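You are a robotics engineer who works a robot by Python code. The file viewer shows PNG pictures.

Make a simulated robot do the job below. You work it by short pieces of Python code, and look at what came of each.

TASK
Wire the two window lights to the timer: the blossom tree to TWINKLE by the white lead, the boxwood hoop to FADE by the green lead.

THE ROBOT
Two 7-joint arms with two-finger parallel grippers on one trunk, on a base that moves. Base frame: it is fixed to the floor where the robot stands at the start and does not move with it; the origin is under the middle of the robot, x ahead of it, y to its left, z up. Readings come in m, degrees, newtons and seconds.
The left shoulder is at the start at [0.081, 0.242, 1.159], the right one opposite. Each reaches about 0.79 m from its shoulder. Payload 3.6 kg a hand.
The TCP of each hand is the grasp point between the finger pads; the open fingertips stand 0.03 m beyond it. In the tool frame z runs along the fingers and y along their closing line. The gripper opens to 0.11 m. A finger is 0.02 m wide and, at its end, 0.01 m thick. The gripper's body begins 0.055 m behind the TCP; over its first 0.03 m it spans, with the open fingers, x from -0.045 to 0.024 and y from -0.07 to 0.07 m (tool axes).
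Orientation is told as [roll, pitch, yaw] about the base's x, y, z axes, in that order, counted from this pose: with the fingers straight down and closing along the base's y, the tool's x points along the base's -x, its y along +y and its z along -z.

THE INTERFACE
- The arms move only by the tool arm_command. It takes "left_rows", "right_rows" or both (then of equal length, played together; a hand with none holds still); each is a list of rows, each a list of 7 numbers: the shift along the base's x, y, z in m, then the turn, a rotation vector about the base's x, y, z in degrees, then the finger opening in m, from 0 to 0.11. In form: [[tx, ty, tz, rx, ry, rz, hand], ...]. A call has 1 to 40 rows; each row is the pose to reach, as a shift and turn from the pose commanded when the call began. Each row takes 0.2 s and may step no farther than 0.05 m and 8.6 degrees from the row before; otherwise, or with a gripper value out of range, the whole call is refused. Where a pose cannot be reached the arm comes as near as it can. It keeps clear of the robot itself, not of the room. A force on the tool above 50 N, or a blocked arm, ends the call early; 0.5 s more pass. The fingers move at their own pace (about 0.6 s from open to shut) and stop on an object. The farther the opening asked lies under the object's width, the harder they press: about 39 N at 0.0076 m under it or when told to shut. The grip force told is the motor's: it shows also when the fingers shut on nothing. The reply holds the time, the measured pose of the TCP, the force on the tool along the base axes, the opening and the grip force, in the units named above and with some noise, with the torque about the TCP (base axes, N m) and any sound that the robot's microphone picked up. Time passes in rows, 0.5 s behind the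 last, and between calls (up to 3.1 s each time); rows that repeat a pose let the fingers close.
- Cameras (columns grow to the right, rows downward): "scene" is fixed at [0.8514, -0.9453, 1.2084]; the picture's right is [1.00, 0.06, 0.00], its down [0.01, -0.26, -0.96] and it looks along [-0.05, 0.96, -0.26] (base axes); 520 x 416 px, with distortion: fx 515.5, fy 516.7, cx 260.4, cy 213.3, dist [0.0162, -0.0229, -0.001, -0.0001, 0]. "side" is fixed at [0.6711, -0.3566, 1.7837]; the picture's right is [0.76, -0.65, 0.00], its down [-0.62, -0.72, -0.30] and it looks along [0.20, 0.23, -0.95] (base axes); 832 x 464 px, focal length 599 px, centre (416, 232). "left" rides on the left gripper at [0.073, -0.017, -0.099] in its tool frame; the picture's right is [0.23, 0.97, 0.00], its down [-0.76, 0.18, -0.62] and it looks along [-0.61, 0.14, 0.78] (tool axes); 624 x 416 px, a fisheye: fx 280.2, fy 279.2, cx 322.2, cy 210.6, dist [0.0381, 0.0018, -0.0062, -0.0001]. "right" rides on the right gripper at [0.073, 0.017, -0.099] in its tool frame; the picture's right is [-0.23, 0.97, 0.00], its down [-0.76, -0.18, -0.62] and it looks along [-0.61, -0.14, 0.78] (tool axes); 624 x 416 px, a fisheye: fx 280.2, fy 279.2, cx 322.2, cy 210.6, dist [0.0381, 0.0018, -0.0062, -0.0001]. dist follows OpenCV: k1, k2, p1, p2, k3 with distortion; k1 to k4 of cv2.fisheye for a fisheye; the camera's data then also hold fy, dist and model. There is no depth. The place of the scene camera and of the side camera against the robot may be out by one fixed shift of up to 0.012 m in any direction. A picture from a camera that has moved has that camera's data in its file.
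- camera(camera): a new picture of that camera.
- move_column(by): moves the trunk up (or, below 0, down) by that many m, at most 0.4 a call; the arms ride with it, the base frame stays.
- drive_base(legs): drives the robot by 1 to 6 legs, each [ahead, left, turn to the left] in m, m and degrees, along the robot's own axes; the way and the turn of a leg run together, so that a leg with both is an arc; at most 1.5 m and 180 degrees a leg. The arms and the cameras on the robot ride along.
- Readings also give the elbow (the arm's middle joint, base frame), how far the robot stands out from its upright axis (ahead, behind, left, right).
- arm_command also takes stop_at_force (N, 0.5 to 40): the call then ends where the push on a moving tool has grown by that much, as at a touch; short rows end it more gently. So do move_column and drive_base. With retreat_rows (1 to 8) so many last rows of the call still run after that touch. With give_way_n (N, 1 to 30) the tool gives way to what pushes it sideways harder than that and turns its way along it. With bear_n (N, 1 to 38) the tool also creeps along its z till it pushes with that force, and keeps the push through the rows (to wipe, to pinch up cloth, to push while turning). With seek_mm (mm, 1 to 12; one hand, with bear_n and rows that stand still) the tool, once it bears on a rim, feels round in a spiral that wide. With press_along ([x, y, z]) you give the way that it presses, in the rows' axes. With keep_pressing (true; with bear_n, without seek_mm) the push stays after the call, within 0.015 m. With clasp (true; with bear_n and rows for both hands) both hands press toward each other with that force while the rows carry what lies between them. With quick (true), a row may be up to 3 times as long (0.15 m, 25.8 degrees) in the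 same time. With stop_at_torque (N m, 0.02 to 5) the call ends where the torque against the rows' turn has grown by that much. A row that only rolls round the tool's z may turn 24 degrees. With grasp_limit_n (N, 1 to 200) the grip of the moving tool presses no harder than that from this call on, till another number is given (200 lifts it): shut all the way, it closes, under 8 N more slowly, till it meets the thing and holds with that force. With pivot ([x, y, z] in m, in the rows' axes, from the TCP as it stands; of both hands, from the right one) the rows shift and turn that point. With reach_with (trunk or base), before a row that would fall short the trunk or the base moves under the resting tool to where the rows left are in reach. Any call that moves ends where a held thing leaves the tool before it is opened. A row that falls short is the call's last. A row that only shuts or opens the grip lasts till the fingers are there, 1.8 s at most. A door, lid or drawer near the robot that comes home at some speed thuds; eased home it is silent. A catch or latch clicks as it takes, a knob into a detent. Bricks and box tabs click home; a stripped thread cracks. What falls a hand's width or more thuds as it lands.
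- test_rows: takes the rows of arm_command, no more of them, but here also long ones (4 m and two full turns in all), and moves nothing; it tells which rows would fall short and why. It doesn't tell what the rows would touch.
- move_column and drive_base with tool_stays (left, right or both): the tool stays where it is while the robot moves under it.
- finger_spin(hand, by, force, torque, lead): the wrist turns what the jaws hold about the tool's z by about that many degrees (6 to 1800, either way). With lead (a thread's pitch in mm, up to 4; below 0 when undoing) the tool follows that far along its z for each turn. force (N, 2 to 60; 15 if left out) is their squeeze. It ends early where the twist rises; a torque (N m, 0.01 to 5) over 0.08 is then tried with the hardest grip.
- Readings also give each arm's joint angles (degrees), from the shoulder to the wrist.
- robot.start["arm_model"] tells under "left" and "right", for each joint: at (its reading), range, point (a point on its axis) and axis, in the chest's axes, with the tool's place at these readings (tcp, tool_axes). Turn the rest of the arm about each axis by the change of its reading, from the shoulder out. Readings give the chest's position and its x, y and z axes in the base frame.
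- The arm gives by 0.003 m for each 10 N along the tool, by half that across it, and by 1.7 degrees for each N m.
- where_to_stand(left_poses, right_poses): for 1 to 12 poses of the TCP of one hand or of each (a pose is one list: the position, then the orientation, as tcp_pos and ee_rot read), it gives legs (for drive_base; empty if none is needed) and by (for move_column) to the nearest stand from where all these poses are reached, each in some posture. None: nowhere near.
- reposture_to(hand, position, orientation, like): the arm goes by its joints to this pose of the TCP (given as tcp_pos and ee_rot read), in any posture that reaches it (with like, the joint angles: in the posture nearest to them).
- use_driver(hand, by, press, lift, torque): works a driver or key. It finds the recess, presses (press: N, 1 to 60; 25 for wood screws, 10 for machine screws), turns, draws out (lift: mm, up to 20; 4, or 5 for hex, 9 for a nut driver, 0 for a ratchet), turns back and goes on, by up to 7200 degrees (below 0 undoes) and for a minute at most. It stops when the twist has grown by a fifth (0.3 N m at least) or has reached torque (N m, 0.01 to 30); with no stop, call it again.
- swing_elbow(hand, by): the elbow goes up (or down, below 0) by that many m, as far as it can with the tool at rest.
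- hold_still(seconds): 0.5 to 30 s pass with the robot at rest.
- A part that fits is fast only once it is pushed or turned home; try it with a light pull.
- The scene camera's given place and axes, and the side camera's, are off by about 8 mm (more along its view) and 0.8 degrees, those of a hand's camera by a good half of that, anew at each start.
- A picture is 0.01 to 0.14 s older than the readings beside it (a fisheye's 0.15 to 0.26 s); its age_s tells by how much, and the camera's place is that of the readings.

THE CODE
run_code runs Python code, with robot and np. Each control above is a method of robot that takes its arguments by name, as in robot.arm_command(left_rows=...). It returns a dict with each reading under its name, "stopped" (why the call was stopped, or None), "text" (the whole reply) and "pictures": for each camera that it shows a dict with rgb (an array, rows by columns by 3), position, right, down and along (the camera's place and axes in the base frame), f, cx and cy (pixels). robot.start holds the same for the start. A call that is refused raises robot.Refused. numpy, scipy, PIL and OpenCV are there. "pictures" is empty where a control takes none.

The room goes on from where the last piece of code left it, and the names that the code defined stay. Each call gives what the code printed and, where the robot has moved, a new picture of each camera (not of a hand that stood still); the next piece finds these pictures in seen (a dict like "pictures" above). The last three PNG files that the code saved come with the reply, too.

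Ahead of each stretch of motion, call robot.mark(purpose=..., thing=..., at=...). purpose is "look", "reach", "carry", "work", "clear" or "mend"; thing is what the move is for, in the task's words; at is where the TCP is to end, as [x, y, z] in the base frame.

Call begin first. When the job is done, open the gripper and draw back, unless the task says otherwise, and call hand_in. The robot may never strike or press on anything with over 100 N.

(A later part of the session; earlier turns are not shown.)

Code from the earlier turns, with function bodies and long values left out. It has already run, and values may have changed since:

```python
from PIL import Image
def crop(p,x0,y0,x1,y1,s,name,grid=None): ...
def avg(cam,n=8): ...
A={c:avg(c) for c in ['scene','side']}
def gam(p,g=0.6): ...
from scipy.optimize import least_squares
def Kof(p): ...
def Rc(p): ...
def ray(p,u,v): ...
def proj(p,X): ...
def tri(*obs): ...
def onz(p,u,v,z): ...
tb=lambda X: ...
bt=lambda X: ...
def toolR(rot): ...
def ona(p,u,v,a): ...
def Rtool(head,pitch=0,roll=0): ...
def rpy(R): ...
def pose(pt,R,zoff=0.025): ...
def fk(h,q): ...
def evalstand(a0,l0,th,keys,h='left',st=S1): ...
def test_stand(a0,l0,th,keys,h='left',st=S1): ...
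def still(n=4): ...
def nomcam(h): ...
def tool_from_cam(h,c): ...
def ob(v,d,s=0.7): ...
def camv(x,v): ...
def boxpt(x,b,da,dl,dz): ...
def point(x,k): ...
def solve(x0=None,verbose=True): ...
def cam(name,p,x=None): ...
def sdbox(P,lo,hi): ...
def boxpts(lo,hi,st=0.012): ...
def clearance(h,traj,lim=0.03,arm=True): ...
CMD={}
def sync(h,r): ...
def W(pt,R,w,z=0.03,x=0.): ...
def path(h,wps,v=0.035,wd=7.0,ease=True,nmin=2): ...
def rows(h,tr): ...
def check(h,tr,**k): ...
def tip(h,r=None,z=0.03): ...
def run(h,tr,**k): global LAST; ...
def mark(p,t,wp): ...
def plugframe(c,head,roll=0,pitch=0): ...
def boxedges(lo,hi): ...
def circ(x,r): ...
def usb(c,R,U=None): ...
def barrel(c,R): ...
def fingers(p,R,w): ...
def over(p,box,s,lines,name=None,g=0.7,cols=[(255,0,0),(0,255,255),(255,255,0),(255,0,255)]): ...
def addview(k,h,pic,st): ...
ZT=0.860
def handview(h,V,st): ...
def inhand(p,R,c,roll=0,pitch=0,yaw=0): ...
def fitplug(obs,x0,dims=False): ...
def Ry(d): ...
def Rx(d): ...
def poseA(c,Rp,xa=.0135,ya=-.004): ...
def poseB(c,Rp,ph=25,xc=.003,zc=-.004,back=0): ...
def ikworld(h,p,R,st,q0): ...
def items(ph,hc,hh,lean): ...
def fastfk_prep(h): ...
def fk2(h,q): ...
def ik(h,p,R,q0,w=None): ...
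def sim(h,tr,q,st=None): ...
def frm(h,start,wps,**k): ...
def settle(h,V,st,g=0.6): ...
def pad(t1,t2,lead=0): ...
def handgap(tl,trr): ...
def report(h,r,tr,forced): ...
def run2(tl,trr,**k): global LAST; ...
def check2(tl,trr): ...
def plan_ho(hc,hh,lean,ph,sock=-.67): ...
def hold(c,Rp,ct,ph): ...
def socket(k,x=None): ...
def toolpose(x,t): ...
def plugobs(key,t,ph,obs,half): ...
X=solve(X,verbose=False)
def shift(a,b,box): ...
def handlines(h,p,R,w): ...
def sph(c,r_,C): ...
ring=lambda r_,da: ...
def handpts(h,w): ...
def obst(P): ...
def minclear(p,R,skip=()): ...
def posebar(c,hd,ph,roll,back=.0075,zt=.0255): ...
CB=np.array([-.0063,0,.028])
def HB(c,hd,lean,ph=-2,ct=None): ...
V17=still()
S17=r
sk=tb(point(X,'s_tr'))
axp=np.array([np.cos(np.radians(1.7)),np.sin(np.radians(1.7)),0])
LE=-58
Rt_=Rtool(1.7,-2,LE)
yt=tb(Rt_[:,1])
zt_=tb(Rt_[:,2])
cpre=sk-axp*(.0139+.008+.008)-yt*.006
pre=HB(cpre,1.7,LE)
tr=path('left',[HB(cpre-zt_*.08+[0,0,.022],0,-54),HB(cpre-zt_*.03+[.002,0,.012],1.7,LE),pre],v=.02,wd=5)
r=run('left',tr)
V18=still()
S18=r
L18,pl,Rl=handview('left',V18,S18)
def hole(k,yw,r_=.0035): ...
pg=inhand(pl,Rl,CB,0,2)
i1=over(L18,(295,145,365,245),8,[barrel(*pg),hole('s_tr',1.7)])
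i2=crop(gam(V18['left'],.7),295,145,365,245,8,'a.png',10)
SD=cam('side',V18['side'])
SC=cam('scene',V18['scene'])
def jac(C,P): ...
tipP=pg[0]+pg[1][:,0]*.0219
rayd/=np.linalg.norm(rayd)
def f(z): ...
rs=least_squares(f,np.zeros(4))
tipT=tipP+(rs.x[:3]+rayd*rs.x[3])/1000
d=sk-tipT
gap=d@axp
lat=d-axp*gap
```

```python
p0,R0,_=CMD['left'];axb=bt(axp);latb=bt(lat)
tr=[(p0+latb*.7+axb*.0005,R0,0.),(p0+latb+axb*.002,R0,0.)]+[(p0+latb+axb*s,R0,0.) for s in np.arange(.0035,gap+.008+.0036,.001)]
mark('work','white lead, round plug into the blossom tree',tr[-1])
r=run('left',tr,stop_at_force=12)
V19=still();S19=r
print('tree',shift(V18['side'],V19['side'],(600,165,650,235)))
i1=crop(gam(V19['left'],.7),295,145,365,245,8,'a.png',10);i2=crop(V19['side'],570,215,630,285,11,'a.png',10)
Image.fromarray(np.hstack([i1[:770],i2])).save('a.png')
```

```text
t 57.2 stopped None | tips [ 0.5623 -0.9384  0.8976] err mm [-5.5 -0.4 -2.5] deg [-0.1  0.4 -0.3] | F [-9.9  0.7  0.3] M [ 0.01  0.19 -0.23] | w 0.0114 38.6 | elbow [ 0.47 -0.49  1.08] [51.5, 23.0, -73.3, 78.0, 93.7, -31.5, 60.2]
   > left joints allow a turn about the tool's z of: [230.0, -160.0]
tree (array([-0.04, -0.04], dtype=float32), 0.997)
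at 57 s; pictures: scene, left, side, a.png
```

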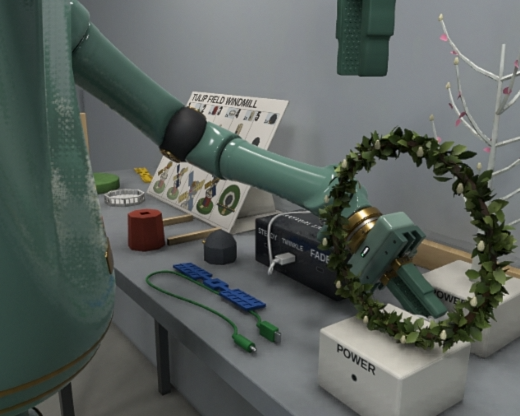

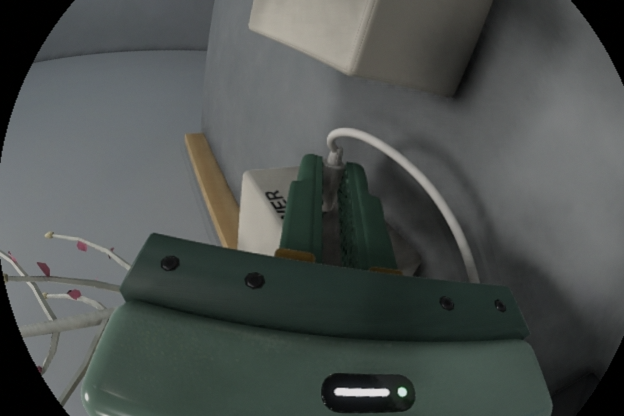

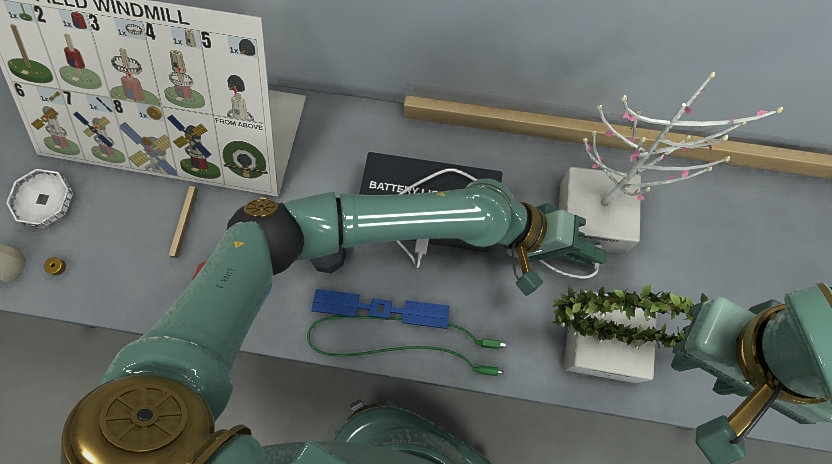

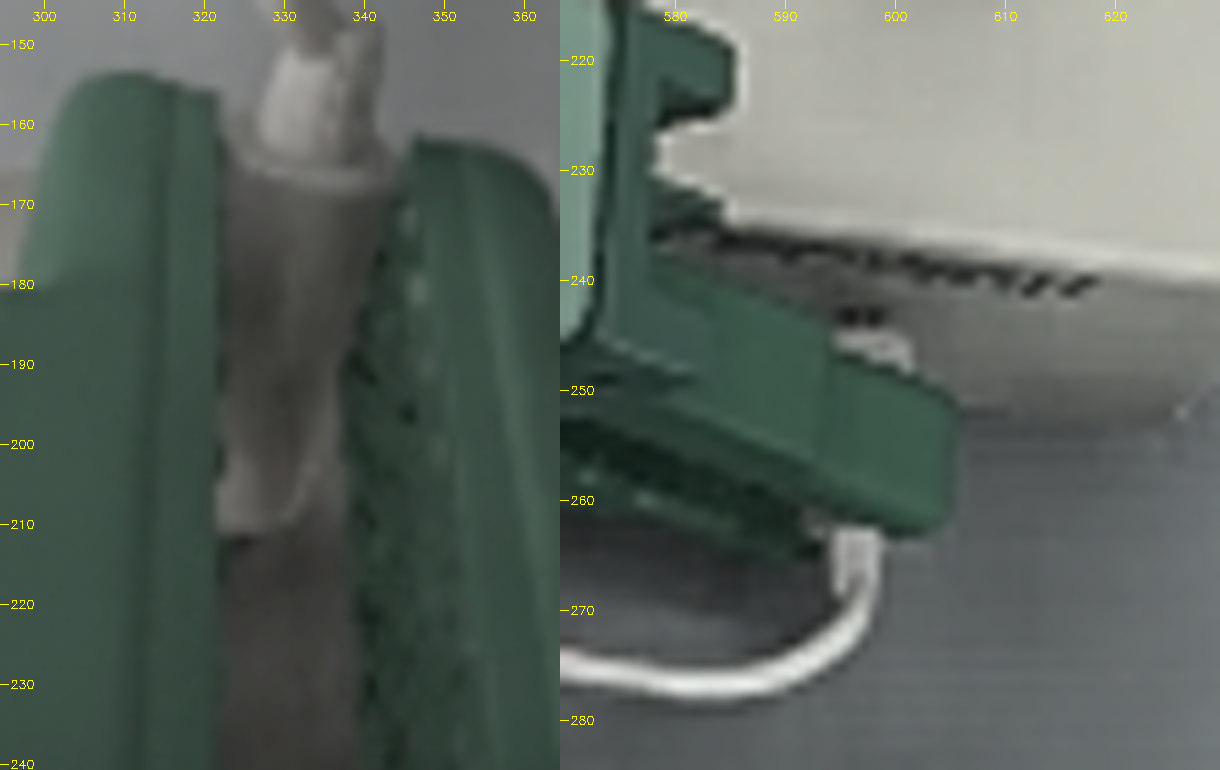

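```python
p0,R0,_=CMD['left']
tr=[(p0+axb*s,R0,0.) for s in np.arange(.001,.0061,.001)]
mark('work','white lead, round plug into the blossom tree',tr[-1])
r=run('left',tr,stop_at_force=12)
V20=still();S20=r
print('tree',shift(V18['side'],V20['side'],(600,165,650,235)))
i1=crop(gam(V20['left'],.7),295,145,365,245,8,'a.png',10);i2=crop(V20['side'],570,215,630,285,11,'a.png',10)
Image.fromarray(np.hstack([i1[:770],i2])).save('a.png')
```

```text
t 58.7 stopped None | tips [ 0.566  -0.938   0.8996] err mm [-7.8 -0.2 -0.5] deg [-0.1  0.4 -0.3] | F [-9.4  0.7 -1.3] M [ 0.07  0.1  -0.21] | w 0.0114 39.3 | elbow [ 0.47 -0.49  1.08] [51.6, 22.6, -72.6, 76.7, 95.7, -32.3, 58.1]
   > left joints allow a turn about the tool's z of: [230.0, -160.0]
   > heard: snap
tree (array([ 0.01, -0.83], dtype=float32), 0.989)
at 59 s; pictures: scene, left, side, a.png
```

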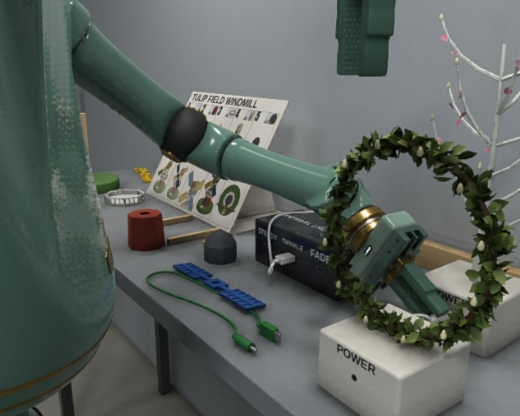

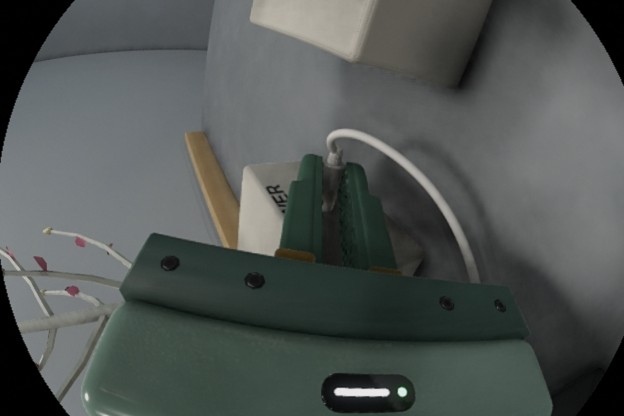

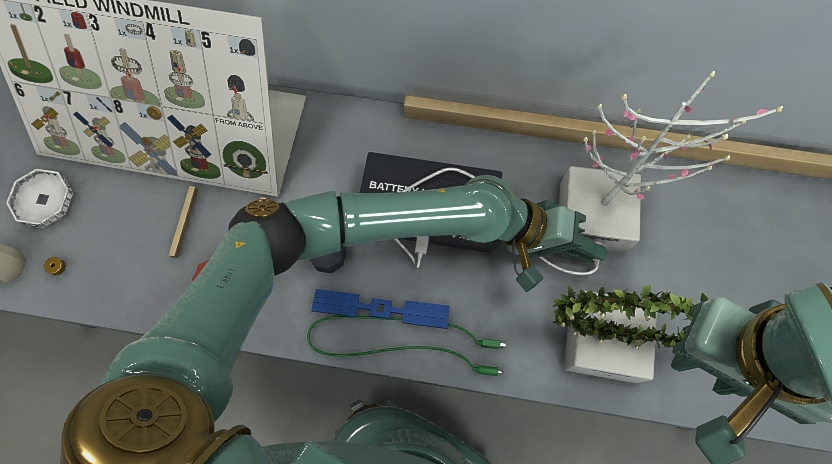

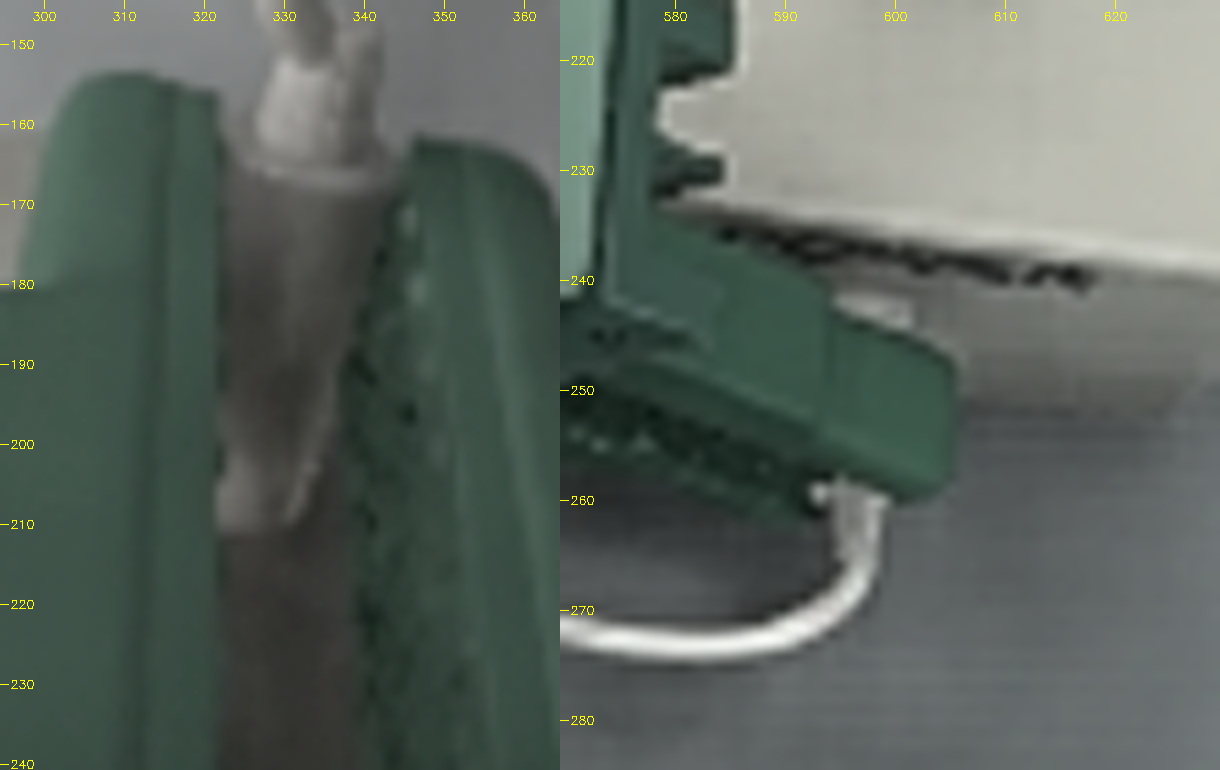

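```python
p0,R0,_=CMD['left']
tr=[(p0-axb*s,R0,0.) for s in(.003,.0055,.007,.007,.007)]
mark('work','white lead, light pull at the blossom tree',tr[-1])
r=run('left',tr)
V21=still();S21=r
print('tree',shift(V18['side'],V21['side'],(600,165,650,235)))
i1=crop(gam(V21['left'],.7),295,145,365,245,8,'a.png',10);i2=crop(V21['side'],570,215,630,285,11,'a.png',10)
Image.fromarray(np.hstack([i1[:770],i2])).save('a.png')
```

```text
t 59.7 stopped None | tips [ 0.5659 -0.9382  0.8993] err mm [-1.2 -0.2 -0.8] deg [-0.2  0.1  0.3] | F [ 0.4 -1.2 -1.9] M [ 0.04  0.03 -0.04] | w 0.0114 39.2 | elbow [ 0.47 -0.49  1.08] [51.4, 23.0, -73.1, 77.8, 92.9, -30.9, 60.2]
   > left joints allow a turn about the tool's z of: [230.0, -160.0]
tree (array([ 0.04, -0.82], dtype=float32), 0.989)
at 60 s; pictures: scene, side, a.png
```

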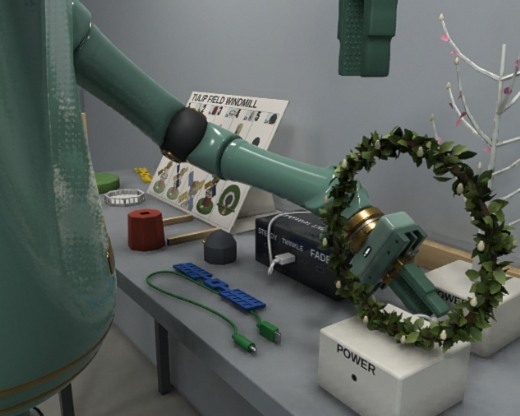

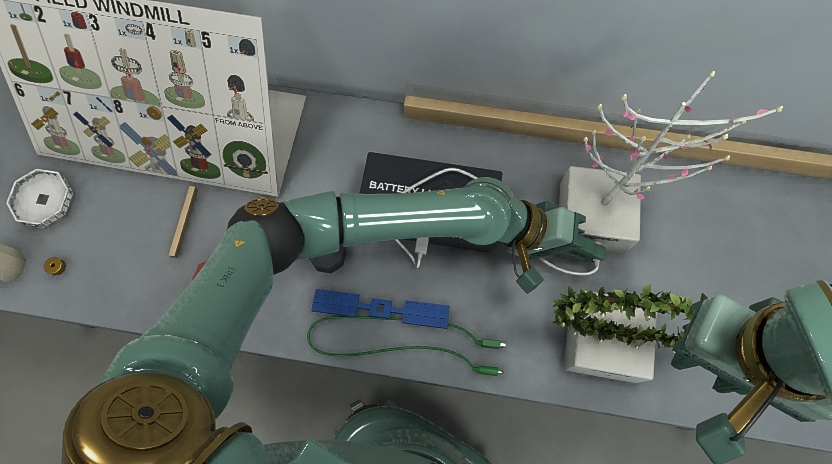

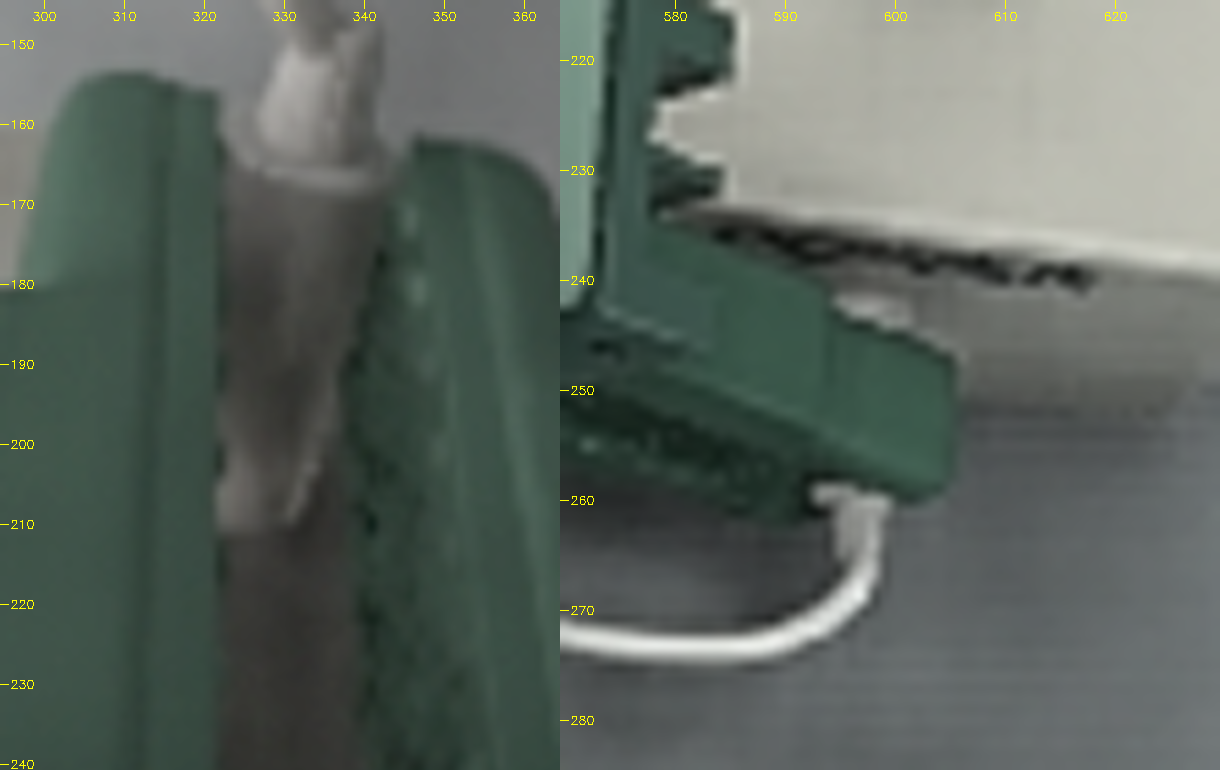

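```python
p0,R0,_=CMD['left']
tr=[(p0-axb*s,R0,0.) for s in(.0018,.0018,.0018)]
mark('work','white lead, light pull at the blossom tree',tr[-1])
r=run('left',tr)
V22=still();S22=r
print('tree',shift(V18['side'],V22['side'],(600,165,650,235)),'hand',shift(V21['side'],V22['side'],(590,245,612,268)))
SD=cam('side',V22['side'])
for n,uv,z in [('gu top rear',(481.8,341.7),.0172),('gu top front',(499.5,343.8),.0172),('gb rear',(478,369),.006),('gb front',(497.2,371.3),.006)]:
    print(n,tb(onz(SD,*uv,ZT+z)))
print('green moved?',shift(A['side'],V22['side'],(460,330,515,385)),shift(A['side'],V22['side'],(305,285,455,335)))
```

```text
t 60.4 stopped None | tips [ 0.5685 -0.9377  0.8992] err mm [ 2.9  0.3 -0.8] deg [-0.1 -0.1  0.5] | F [ 5.3 -2.9 -3.9] M [0.06 0.03 0.07] | w 0.0114 38.8 | elbow [ 0.47 -0.49  1.08] [51.5, 23.1, -73.3, 78.2, 91.9, -30.7, 61.3]
   > left joints allow a turn about the tool's z of: [230.0, -170.0]
tree (array([ 0.02, -0.82], dtype=float32), 0.99) hand (array([ 0.06, -0.  ], dtype=float32), 0.997)
gu top rear [ 0.4141 -0.7822  0.8772]
gu top front [ 0.4152 -0.8085  0.8772]
gb rear [ 0.375  -0.7825  0.866 ]
gb front [ 0.3762 -0.811   0.866 ]
green moved? (array([-0.39,  0.13], dtype=float32), 0.893) (array([0.76, 0.19], dtype=float32), 0.928)
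at 60 s; pictures: scene, side
```

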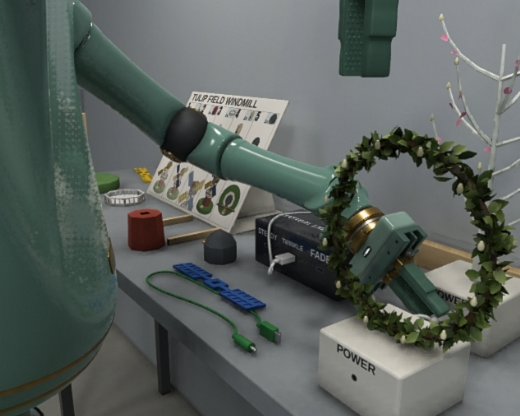

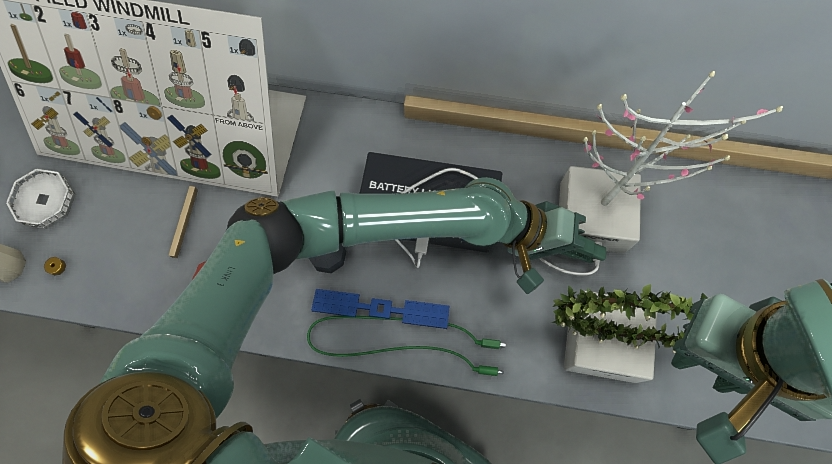

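```python
X['tr'][0]+=.0013
p0,R0,_=CMD['left'];p0=p0+axb*.0018
gu=np.array([.4145,-.7953,ZT+.0086]);ghd=-87.6
pA,RA=poseA(*plugframe(gu,ghd,90+14),xa=.0135,ya=-.003)
Rg=Rtool(ghd,3,14);pA=pA+RA[:,2]*.03-Rg[:,2]*.03+bt([-.001,0,0]);RA=Rg
preL=(pA-RA[:,2]*.045,RA,.026)
c0=tb(p0+R0@CB)
w=lambda t,o:(t[0],t[1],o)
st=(p0,R0,.022)
tr=[(p0,R0,0.),st]+frm('left',st,[w(HB(c0-zt_*.03+[-.003,0,.008],1.7,LE),.022),w(HB(c0-zt_*.08+[-.01,0,.025],0,-54),.024),W([.50,-.78,.99],Rtool(-30,2,-28),.026),W([.425,-.785,.97],Rtool(-72,4,4),.026),preL],v=.028)
check('left',tr);print(handgap(tr,[tuple(CMD['right'])]*len(tr)))
clearance('left',tr+[(pA-RA[:,2]*d,RA,.022) for d in(.03,.015,0)])
```

```text
23 rows; every row is in reach
model joints [  79.   12. -108.  117.   88. -105.   78.] elbow [ 0.52 -0.57  1.19]
clearance {('finger', 'treebase'): (0.0099, 0), ('body', 'timer'): (0.0087, 3), ('body', 'treebase'): (0.023, 0), ('neck', 'timer'): (0.0207, 1), ('wrist', 'timer'): (0.0295, 0), ('cam', 'hoop'): (0.0238, 1), ('forearm', 'timer'): (0.0295, 0), ('finger', 'table'): (0.022, 1), ('body', 'hoop'): (0.0212, 20)}
(np.float64(0.1013), 'wrist', 'finger', 20)
model joints [  73.   13. -109.  111.   80. -101.   72.] elbow [ 0.51 -0.56  1.16]
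clearance {('finger', 'treebase'): (0.0099, 0), ('body', 'timer'): (0.0087, 3), ('body', 'treebase'): (0.023, 0), ('neck', 'timer'): (0.0207, 1), ('wrist', 'timer'): (0.0295, 0), ('cam', 'hoop'): (0.0238, 1), ('forearm', 'timer'): (0.0295, 0), ('finger', 'table'): (0.0001, 25), ('body', 'hoop'): (0.0212, 20)}
at 60 s; pictures: scene, side
```

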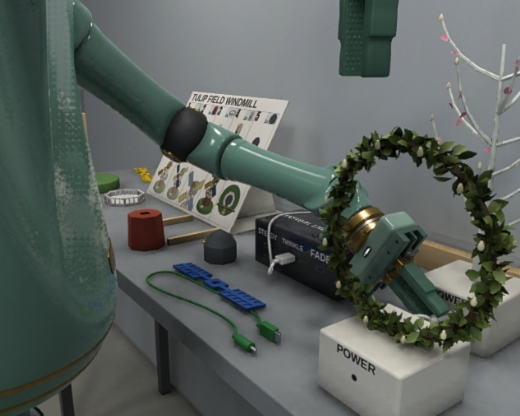

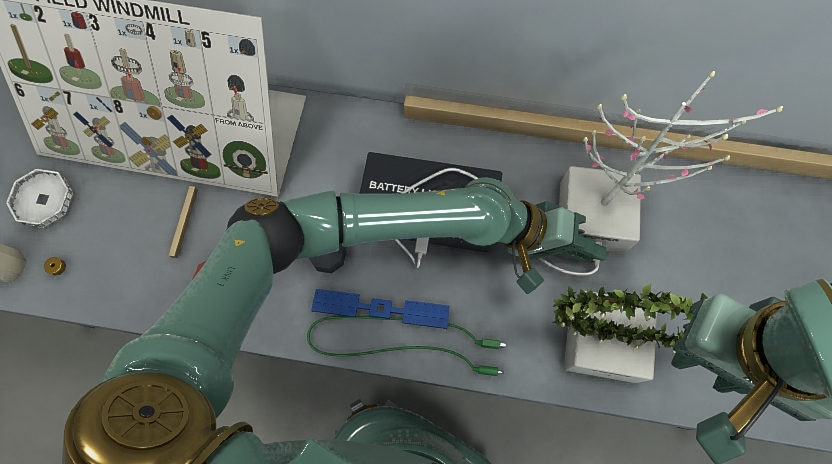

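```python
tr=[(p0,R0,0.),st]+frm('left',st,[w(HB(c0-zt_*.016+[0,0,.003],1.7,LE),.022),w(HB(c0-zt_*.035+[-.003,0,.019],1.7,LE+1),.022),w(HB(c0-zt_*.08+[-.012,0,.035],-2,-50),.024),W([.50,-.78,.995],Rtool(-32,2,-26),.026),W([.425,-.785,.97],Rtool(-72,4,4),.026),preL],v=.026)
check('left',tr)
mark('reach','green lead, flat plug',preL)
r=run('left',tr)
V23=still();S23=r
L23,pl,Rl=handview('left',V23,S23)
over(L23,(260,80,400,210),7,[usb(*plugframe(gu,ghd,90))+barrel(*plugframe([.3755,-.7968,ZT+.006],-87.6)),fingers(pl,Rl,.026)],'a.png')
crop(V23['side'],330,140,660,300,4,'b.png',20)
```

```text
23 rows; every row is in reach
model joints [  79.   12. -108.  117.   88. -105.   78.] elbow [ 0.52 -0.57  1.19]
clearance {('finger', 'treebase'): (0.0098, 2), ('body', 'timer'): (0.0133, 3), ('body', 'treebase'): (0.023, 0), ('neck', 'timer'): (0.0207, 1), ('wrist', 'timer'): (0.0295, 0), ('cam', 'hoop'): (0.0238, 1), ('forearm', 'timer'): (0.0295, 0), ('finger', 'table'): (0.022, 1), ('body', 'hoop'): (0.0214, 20)}
t 65.6 stopped None | tips [ 0.4022 -0.8047  0.9091] err mm [-1.5  2.2 -0.2] deg [-0.2  0.2 -0.1] | F [ 0.1  0.2 -0.7] M [ 0.02 -0.01 -0.02] | w 0.0256 0.0 | elbow [ 0.52 -0.57  1.19] [80.0, 12.0, -108.6, 117.8, 87.4, -103.5, 78.0]
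   > left joints allow a turn about the tool's z of: [250.0, -90.0]
at 66 s; pictures: scene, left, side, a.png, b.png
```

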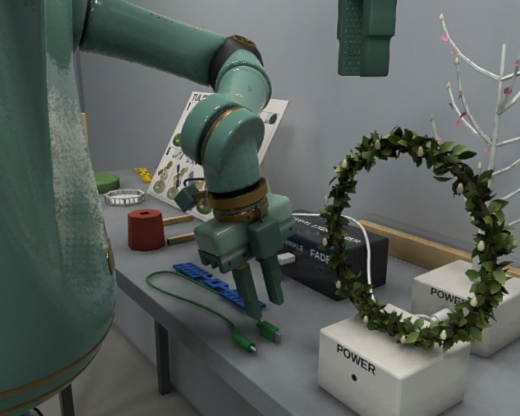

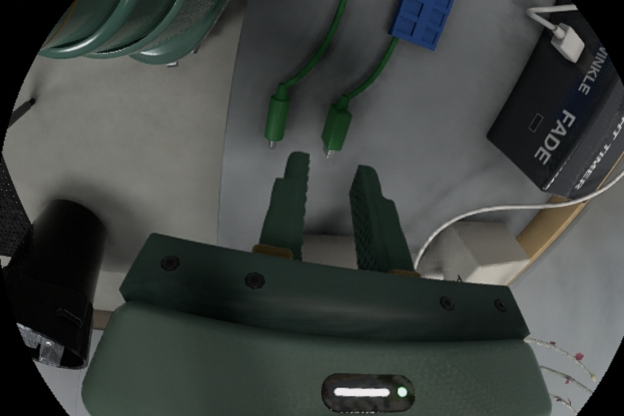

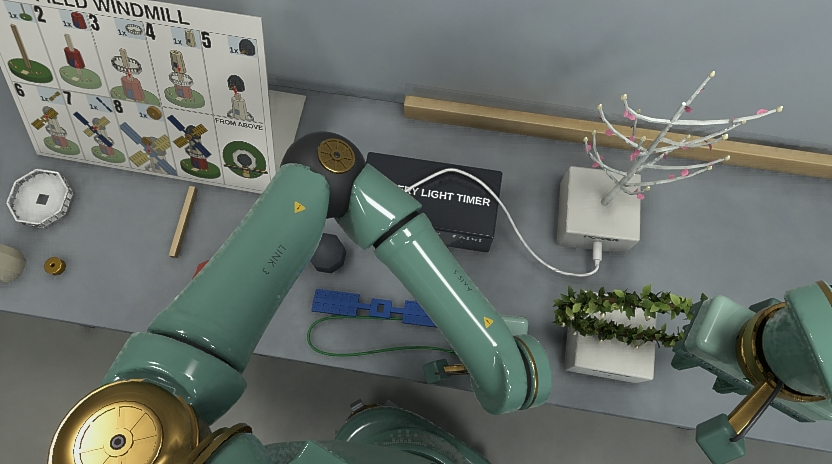

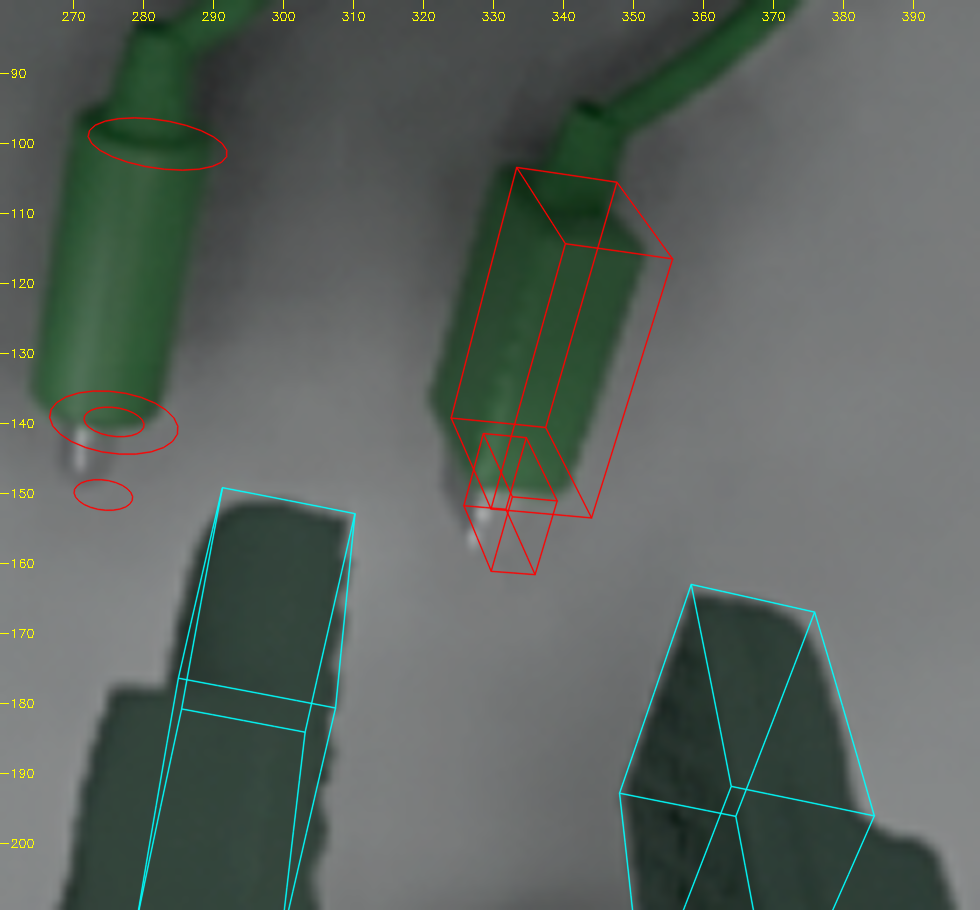

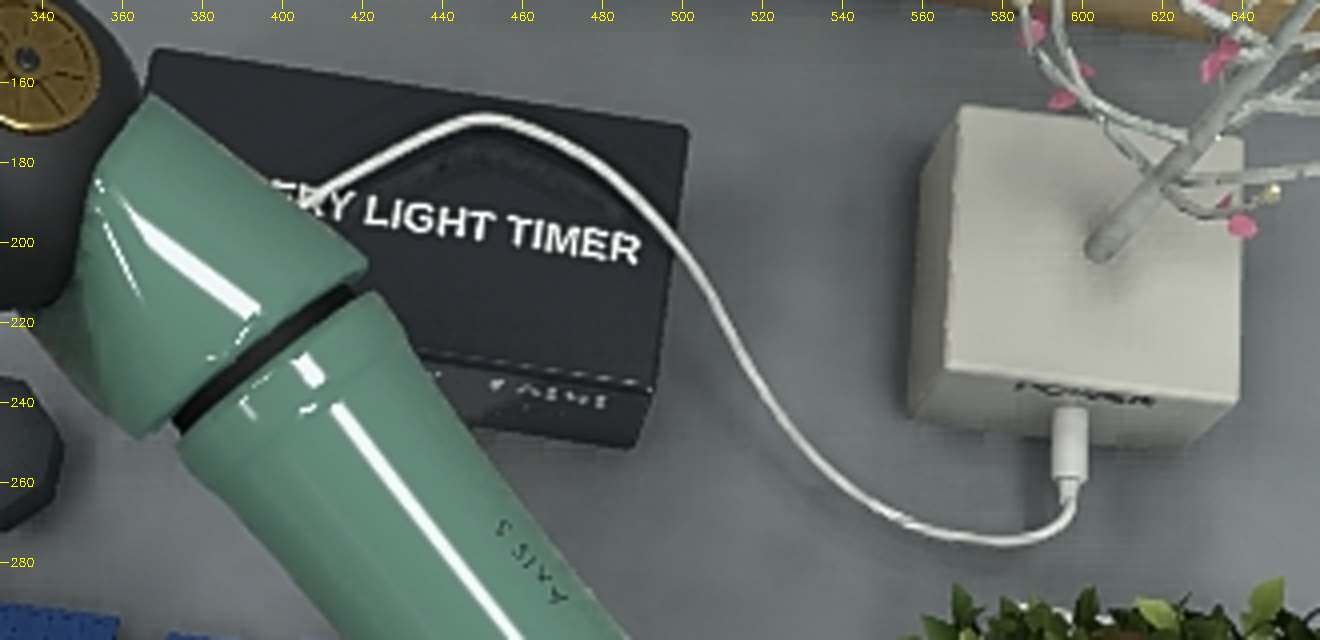

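```python
def imgshift(C,P,dpx):
    """shift in the table plane that moves point P by dpx in the picture"""
    return np.r_[np.linalg.solve(jac(C,P)[:,:2],dpx)/1000,0]
dg=imgshift(L23,gu,[-3.0,-2.6]);print(dg)
tgt=pA+bt(dg+[0,0,.0012]);mv=tgt-pl;print(tb(mv))
p0,R0,_=CMD['left'];pT=p0+mv
tr=path('left',[(pT-R0[:,2]*.018,R0,.023),(pT,R0,.023)],v=.016)+[(pT,R0,.023),(pT,R0,0.)]
mark('reach','green lead, flat plug',tr[-1])
r=run('left',tr,grasp_limit_n=25)
V24=still();S24=r
L24,pl,Rl=handview('left',V24,S24)
i1=over(L24,(290,100,390,200),6,[usb(*inhand(pl,Rl,[.0135,0,.027],90,-3))]);i2=over(cam('scene',V24['scene']),(240,295,300,355),10,[usb(*inhand(pl,Rl,[.0135,0,.027],90,-3))])
Image.fromarray(np.hstack([i1,i2])).save('a.png')
print(inhand(pl,Rl,[.0135,0,.027],90,-3))
```

```text
[-0.0026  0.0015  0.    ]
[ 0.0107 -0.0028 -0.0415]
t 67.8 stopped None | tips [ 0.4145 -0.8081  0.8685] err mm [0.  1.6 0.8] deg [-0.2  0.1  0.4] | F [ 0.2 -0.7  0.6] M [ 0.02 -0.01 -0.02] | w 0.01 22.8 | elbow [ 0.51 -0.56  1.17] [74.8, 12.4, -110.0, 111.4, 80.2, -99.4, 72.7]
   > left joints allow a turn about the tool's z of: [250.0, -100.0]
(array([ 0.4131, -0.7946,  0.8703]), array([[ 0.0474, -0.2398, -0.9697],
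       [-0.9989, -0.0085, -0.0468],
       [ 0.003 ,  0.9708, -0.2399]]))
at 68 s; pictures: scene, left, side, a.png
```

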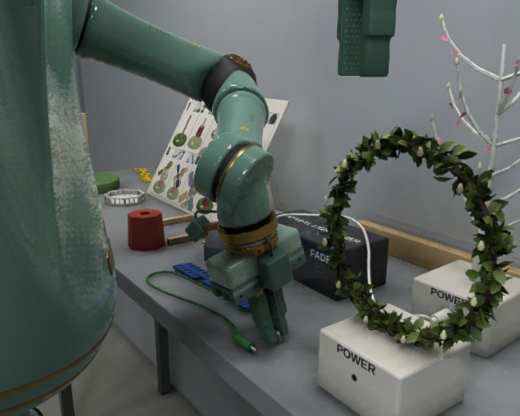

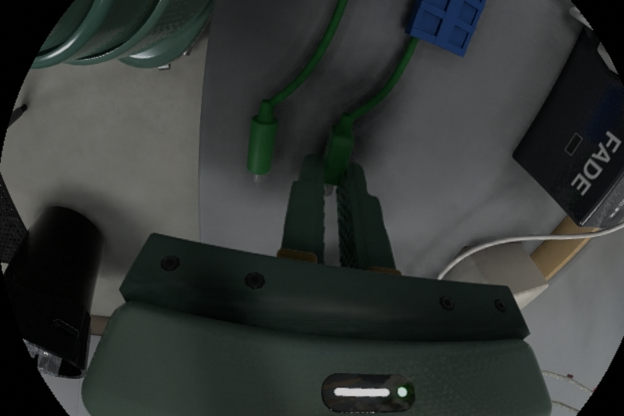

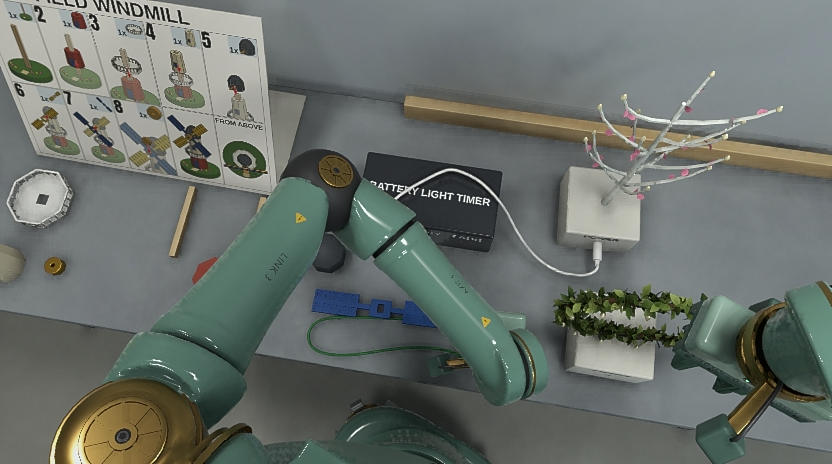

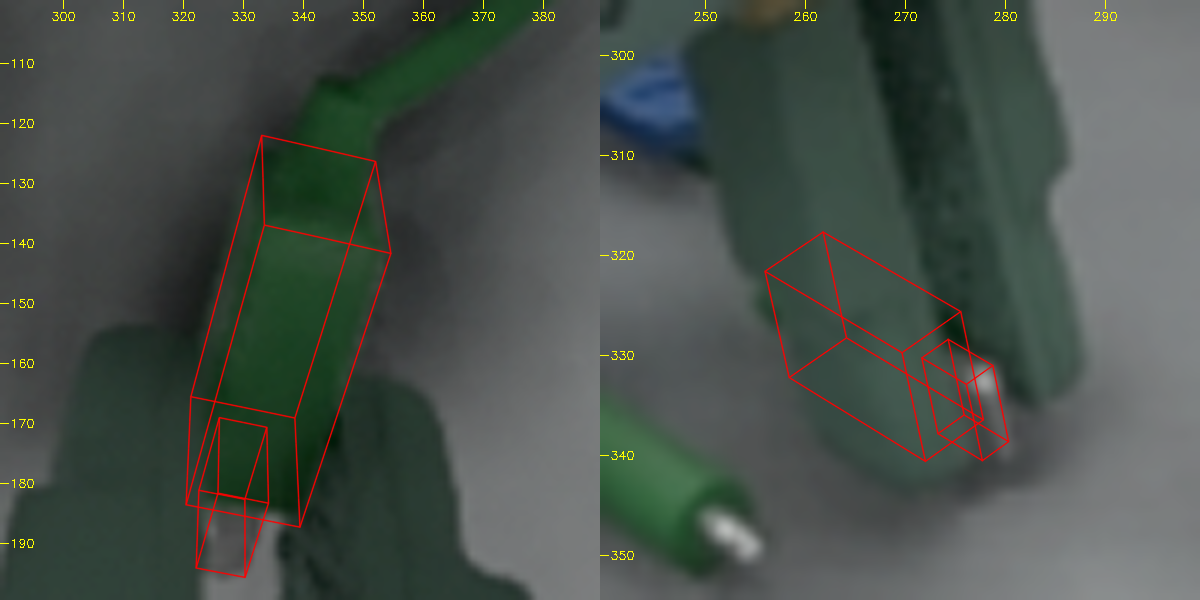

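```python
settle('left',V24,S24,g=.4)
CA=np.array([.0137,0,.0278])
def HA(c,hd,lean):
    R=Rtool(hd,3,lean);return (bt(c)-R@CA,R,0.)
w3=HA([.368,-.715,.935],-38,-12)
tr=path('left',[HA([.402,-.792,.886],-81,10),HA([.374,-.765,.893],-60,2),w3],v=.018,wd=6)
check('left',tr)
mark('carry','green lead, flat plug (draw its lead from under the sail)',w3)
r=run('left',tr)
V25=still();S25=r
crop(V25['scene'],130,220,330,370,6,'a.png',20)
```

```text
offset mm [-0.1  1.5  0.3] deg [-0.18  0.11  0.32]
11 rows; every row is in reach
model joints [  74.   40. -100.  135.   87.  -87.  107.] elbow [ 0.51 -0.42  1.19]
clearance {('finger', 'table'): (0.0138, 0), ('body', 'hoop'): (0.0264, 0)}
t 70.4 stopped None | tips [ 0.3796 -0.7259  0.9347] err mm [ 0.9 -1.9  1.1] deg [-0.4 -0.   0.4] | F [ 0.8 -0.4 -0.3] M [-0.01  0.01 -0.02] | w 0.01 22.7 | elbow [ 0.52 -0.42  1.19] [74.8, 39.8, -100.2, 134.8, 86.7, -86.0, 107.0]
   > left joints allow a turn about the tool's z of: [280.0, -60.0]
at 70 s; pictures: scene, left, side, a.png
```

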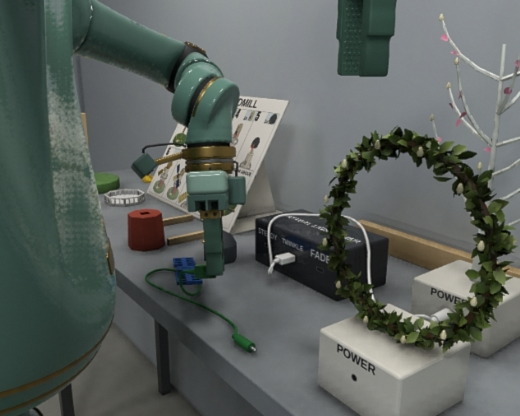

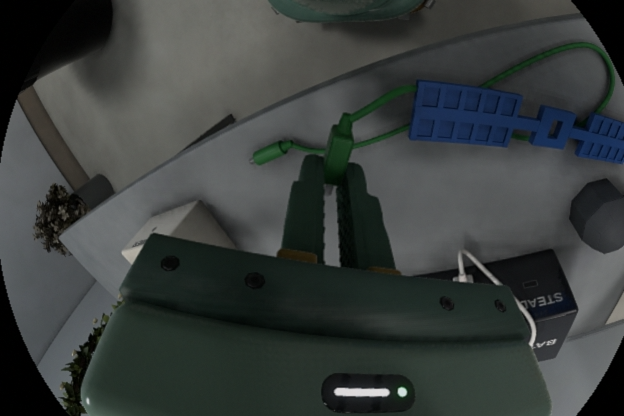

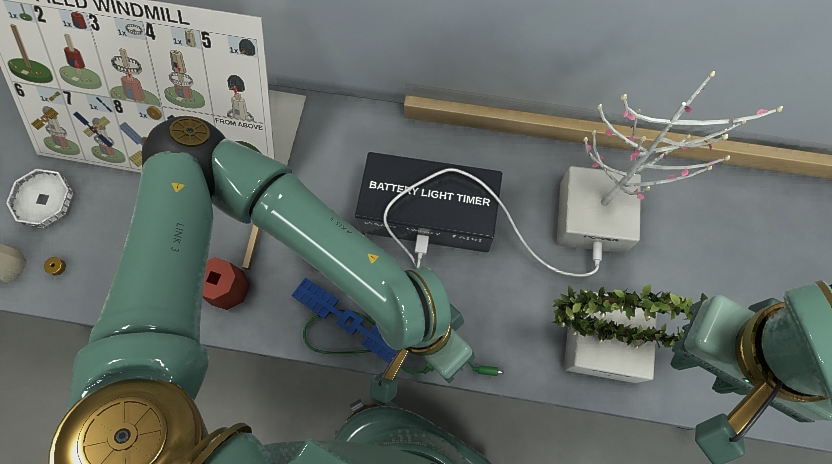

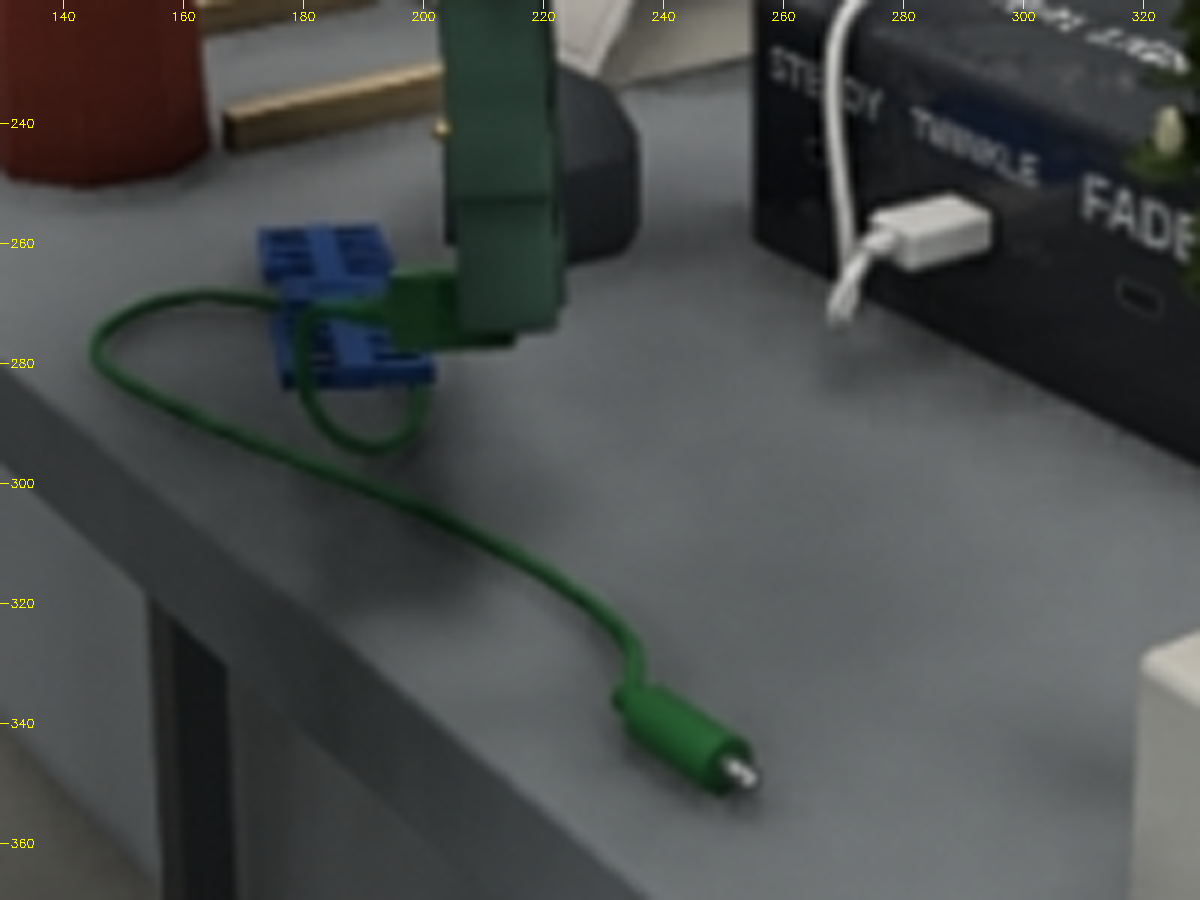

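```python
crop(gam(V25['left'],.6),320,20,624,200,4,'a.png',20)
crop(gam(V25['side'],.7),280,265,440,385,7,'b.png',10)
crop(gam(V25['right'],.7),380,0,624,120,5,'c.png',20)
```

```text
at 70 s; pictures: a.png, b.png, c.png
```

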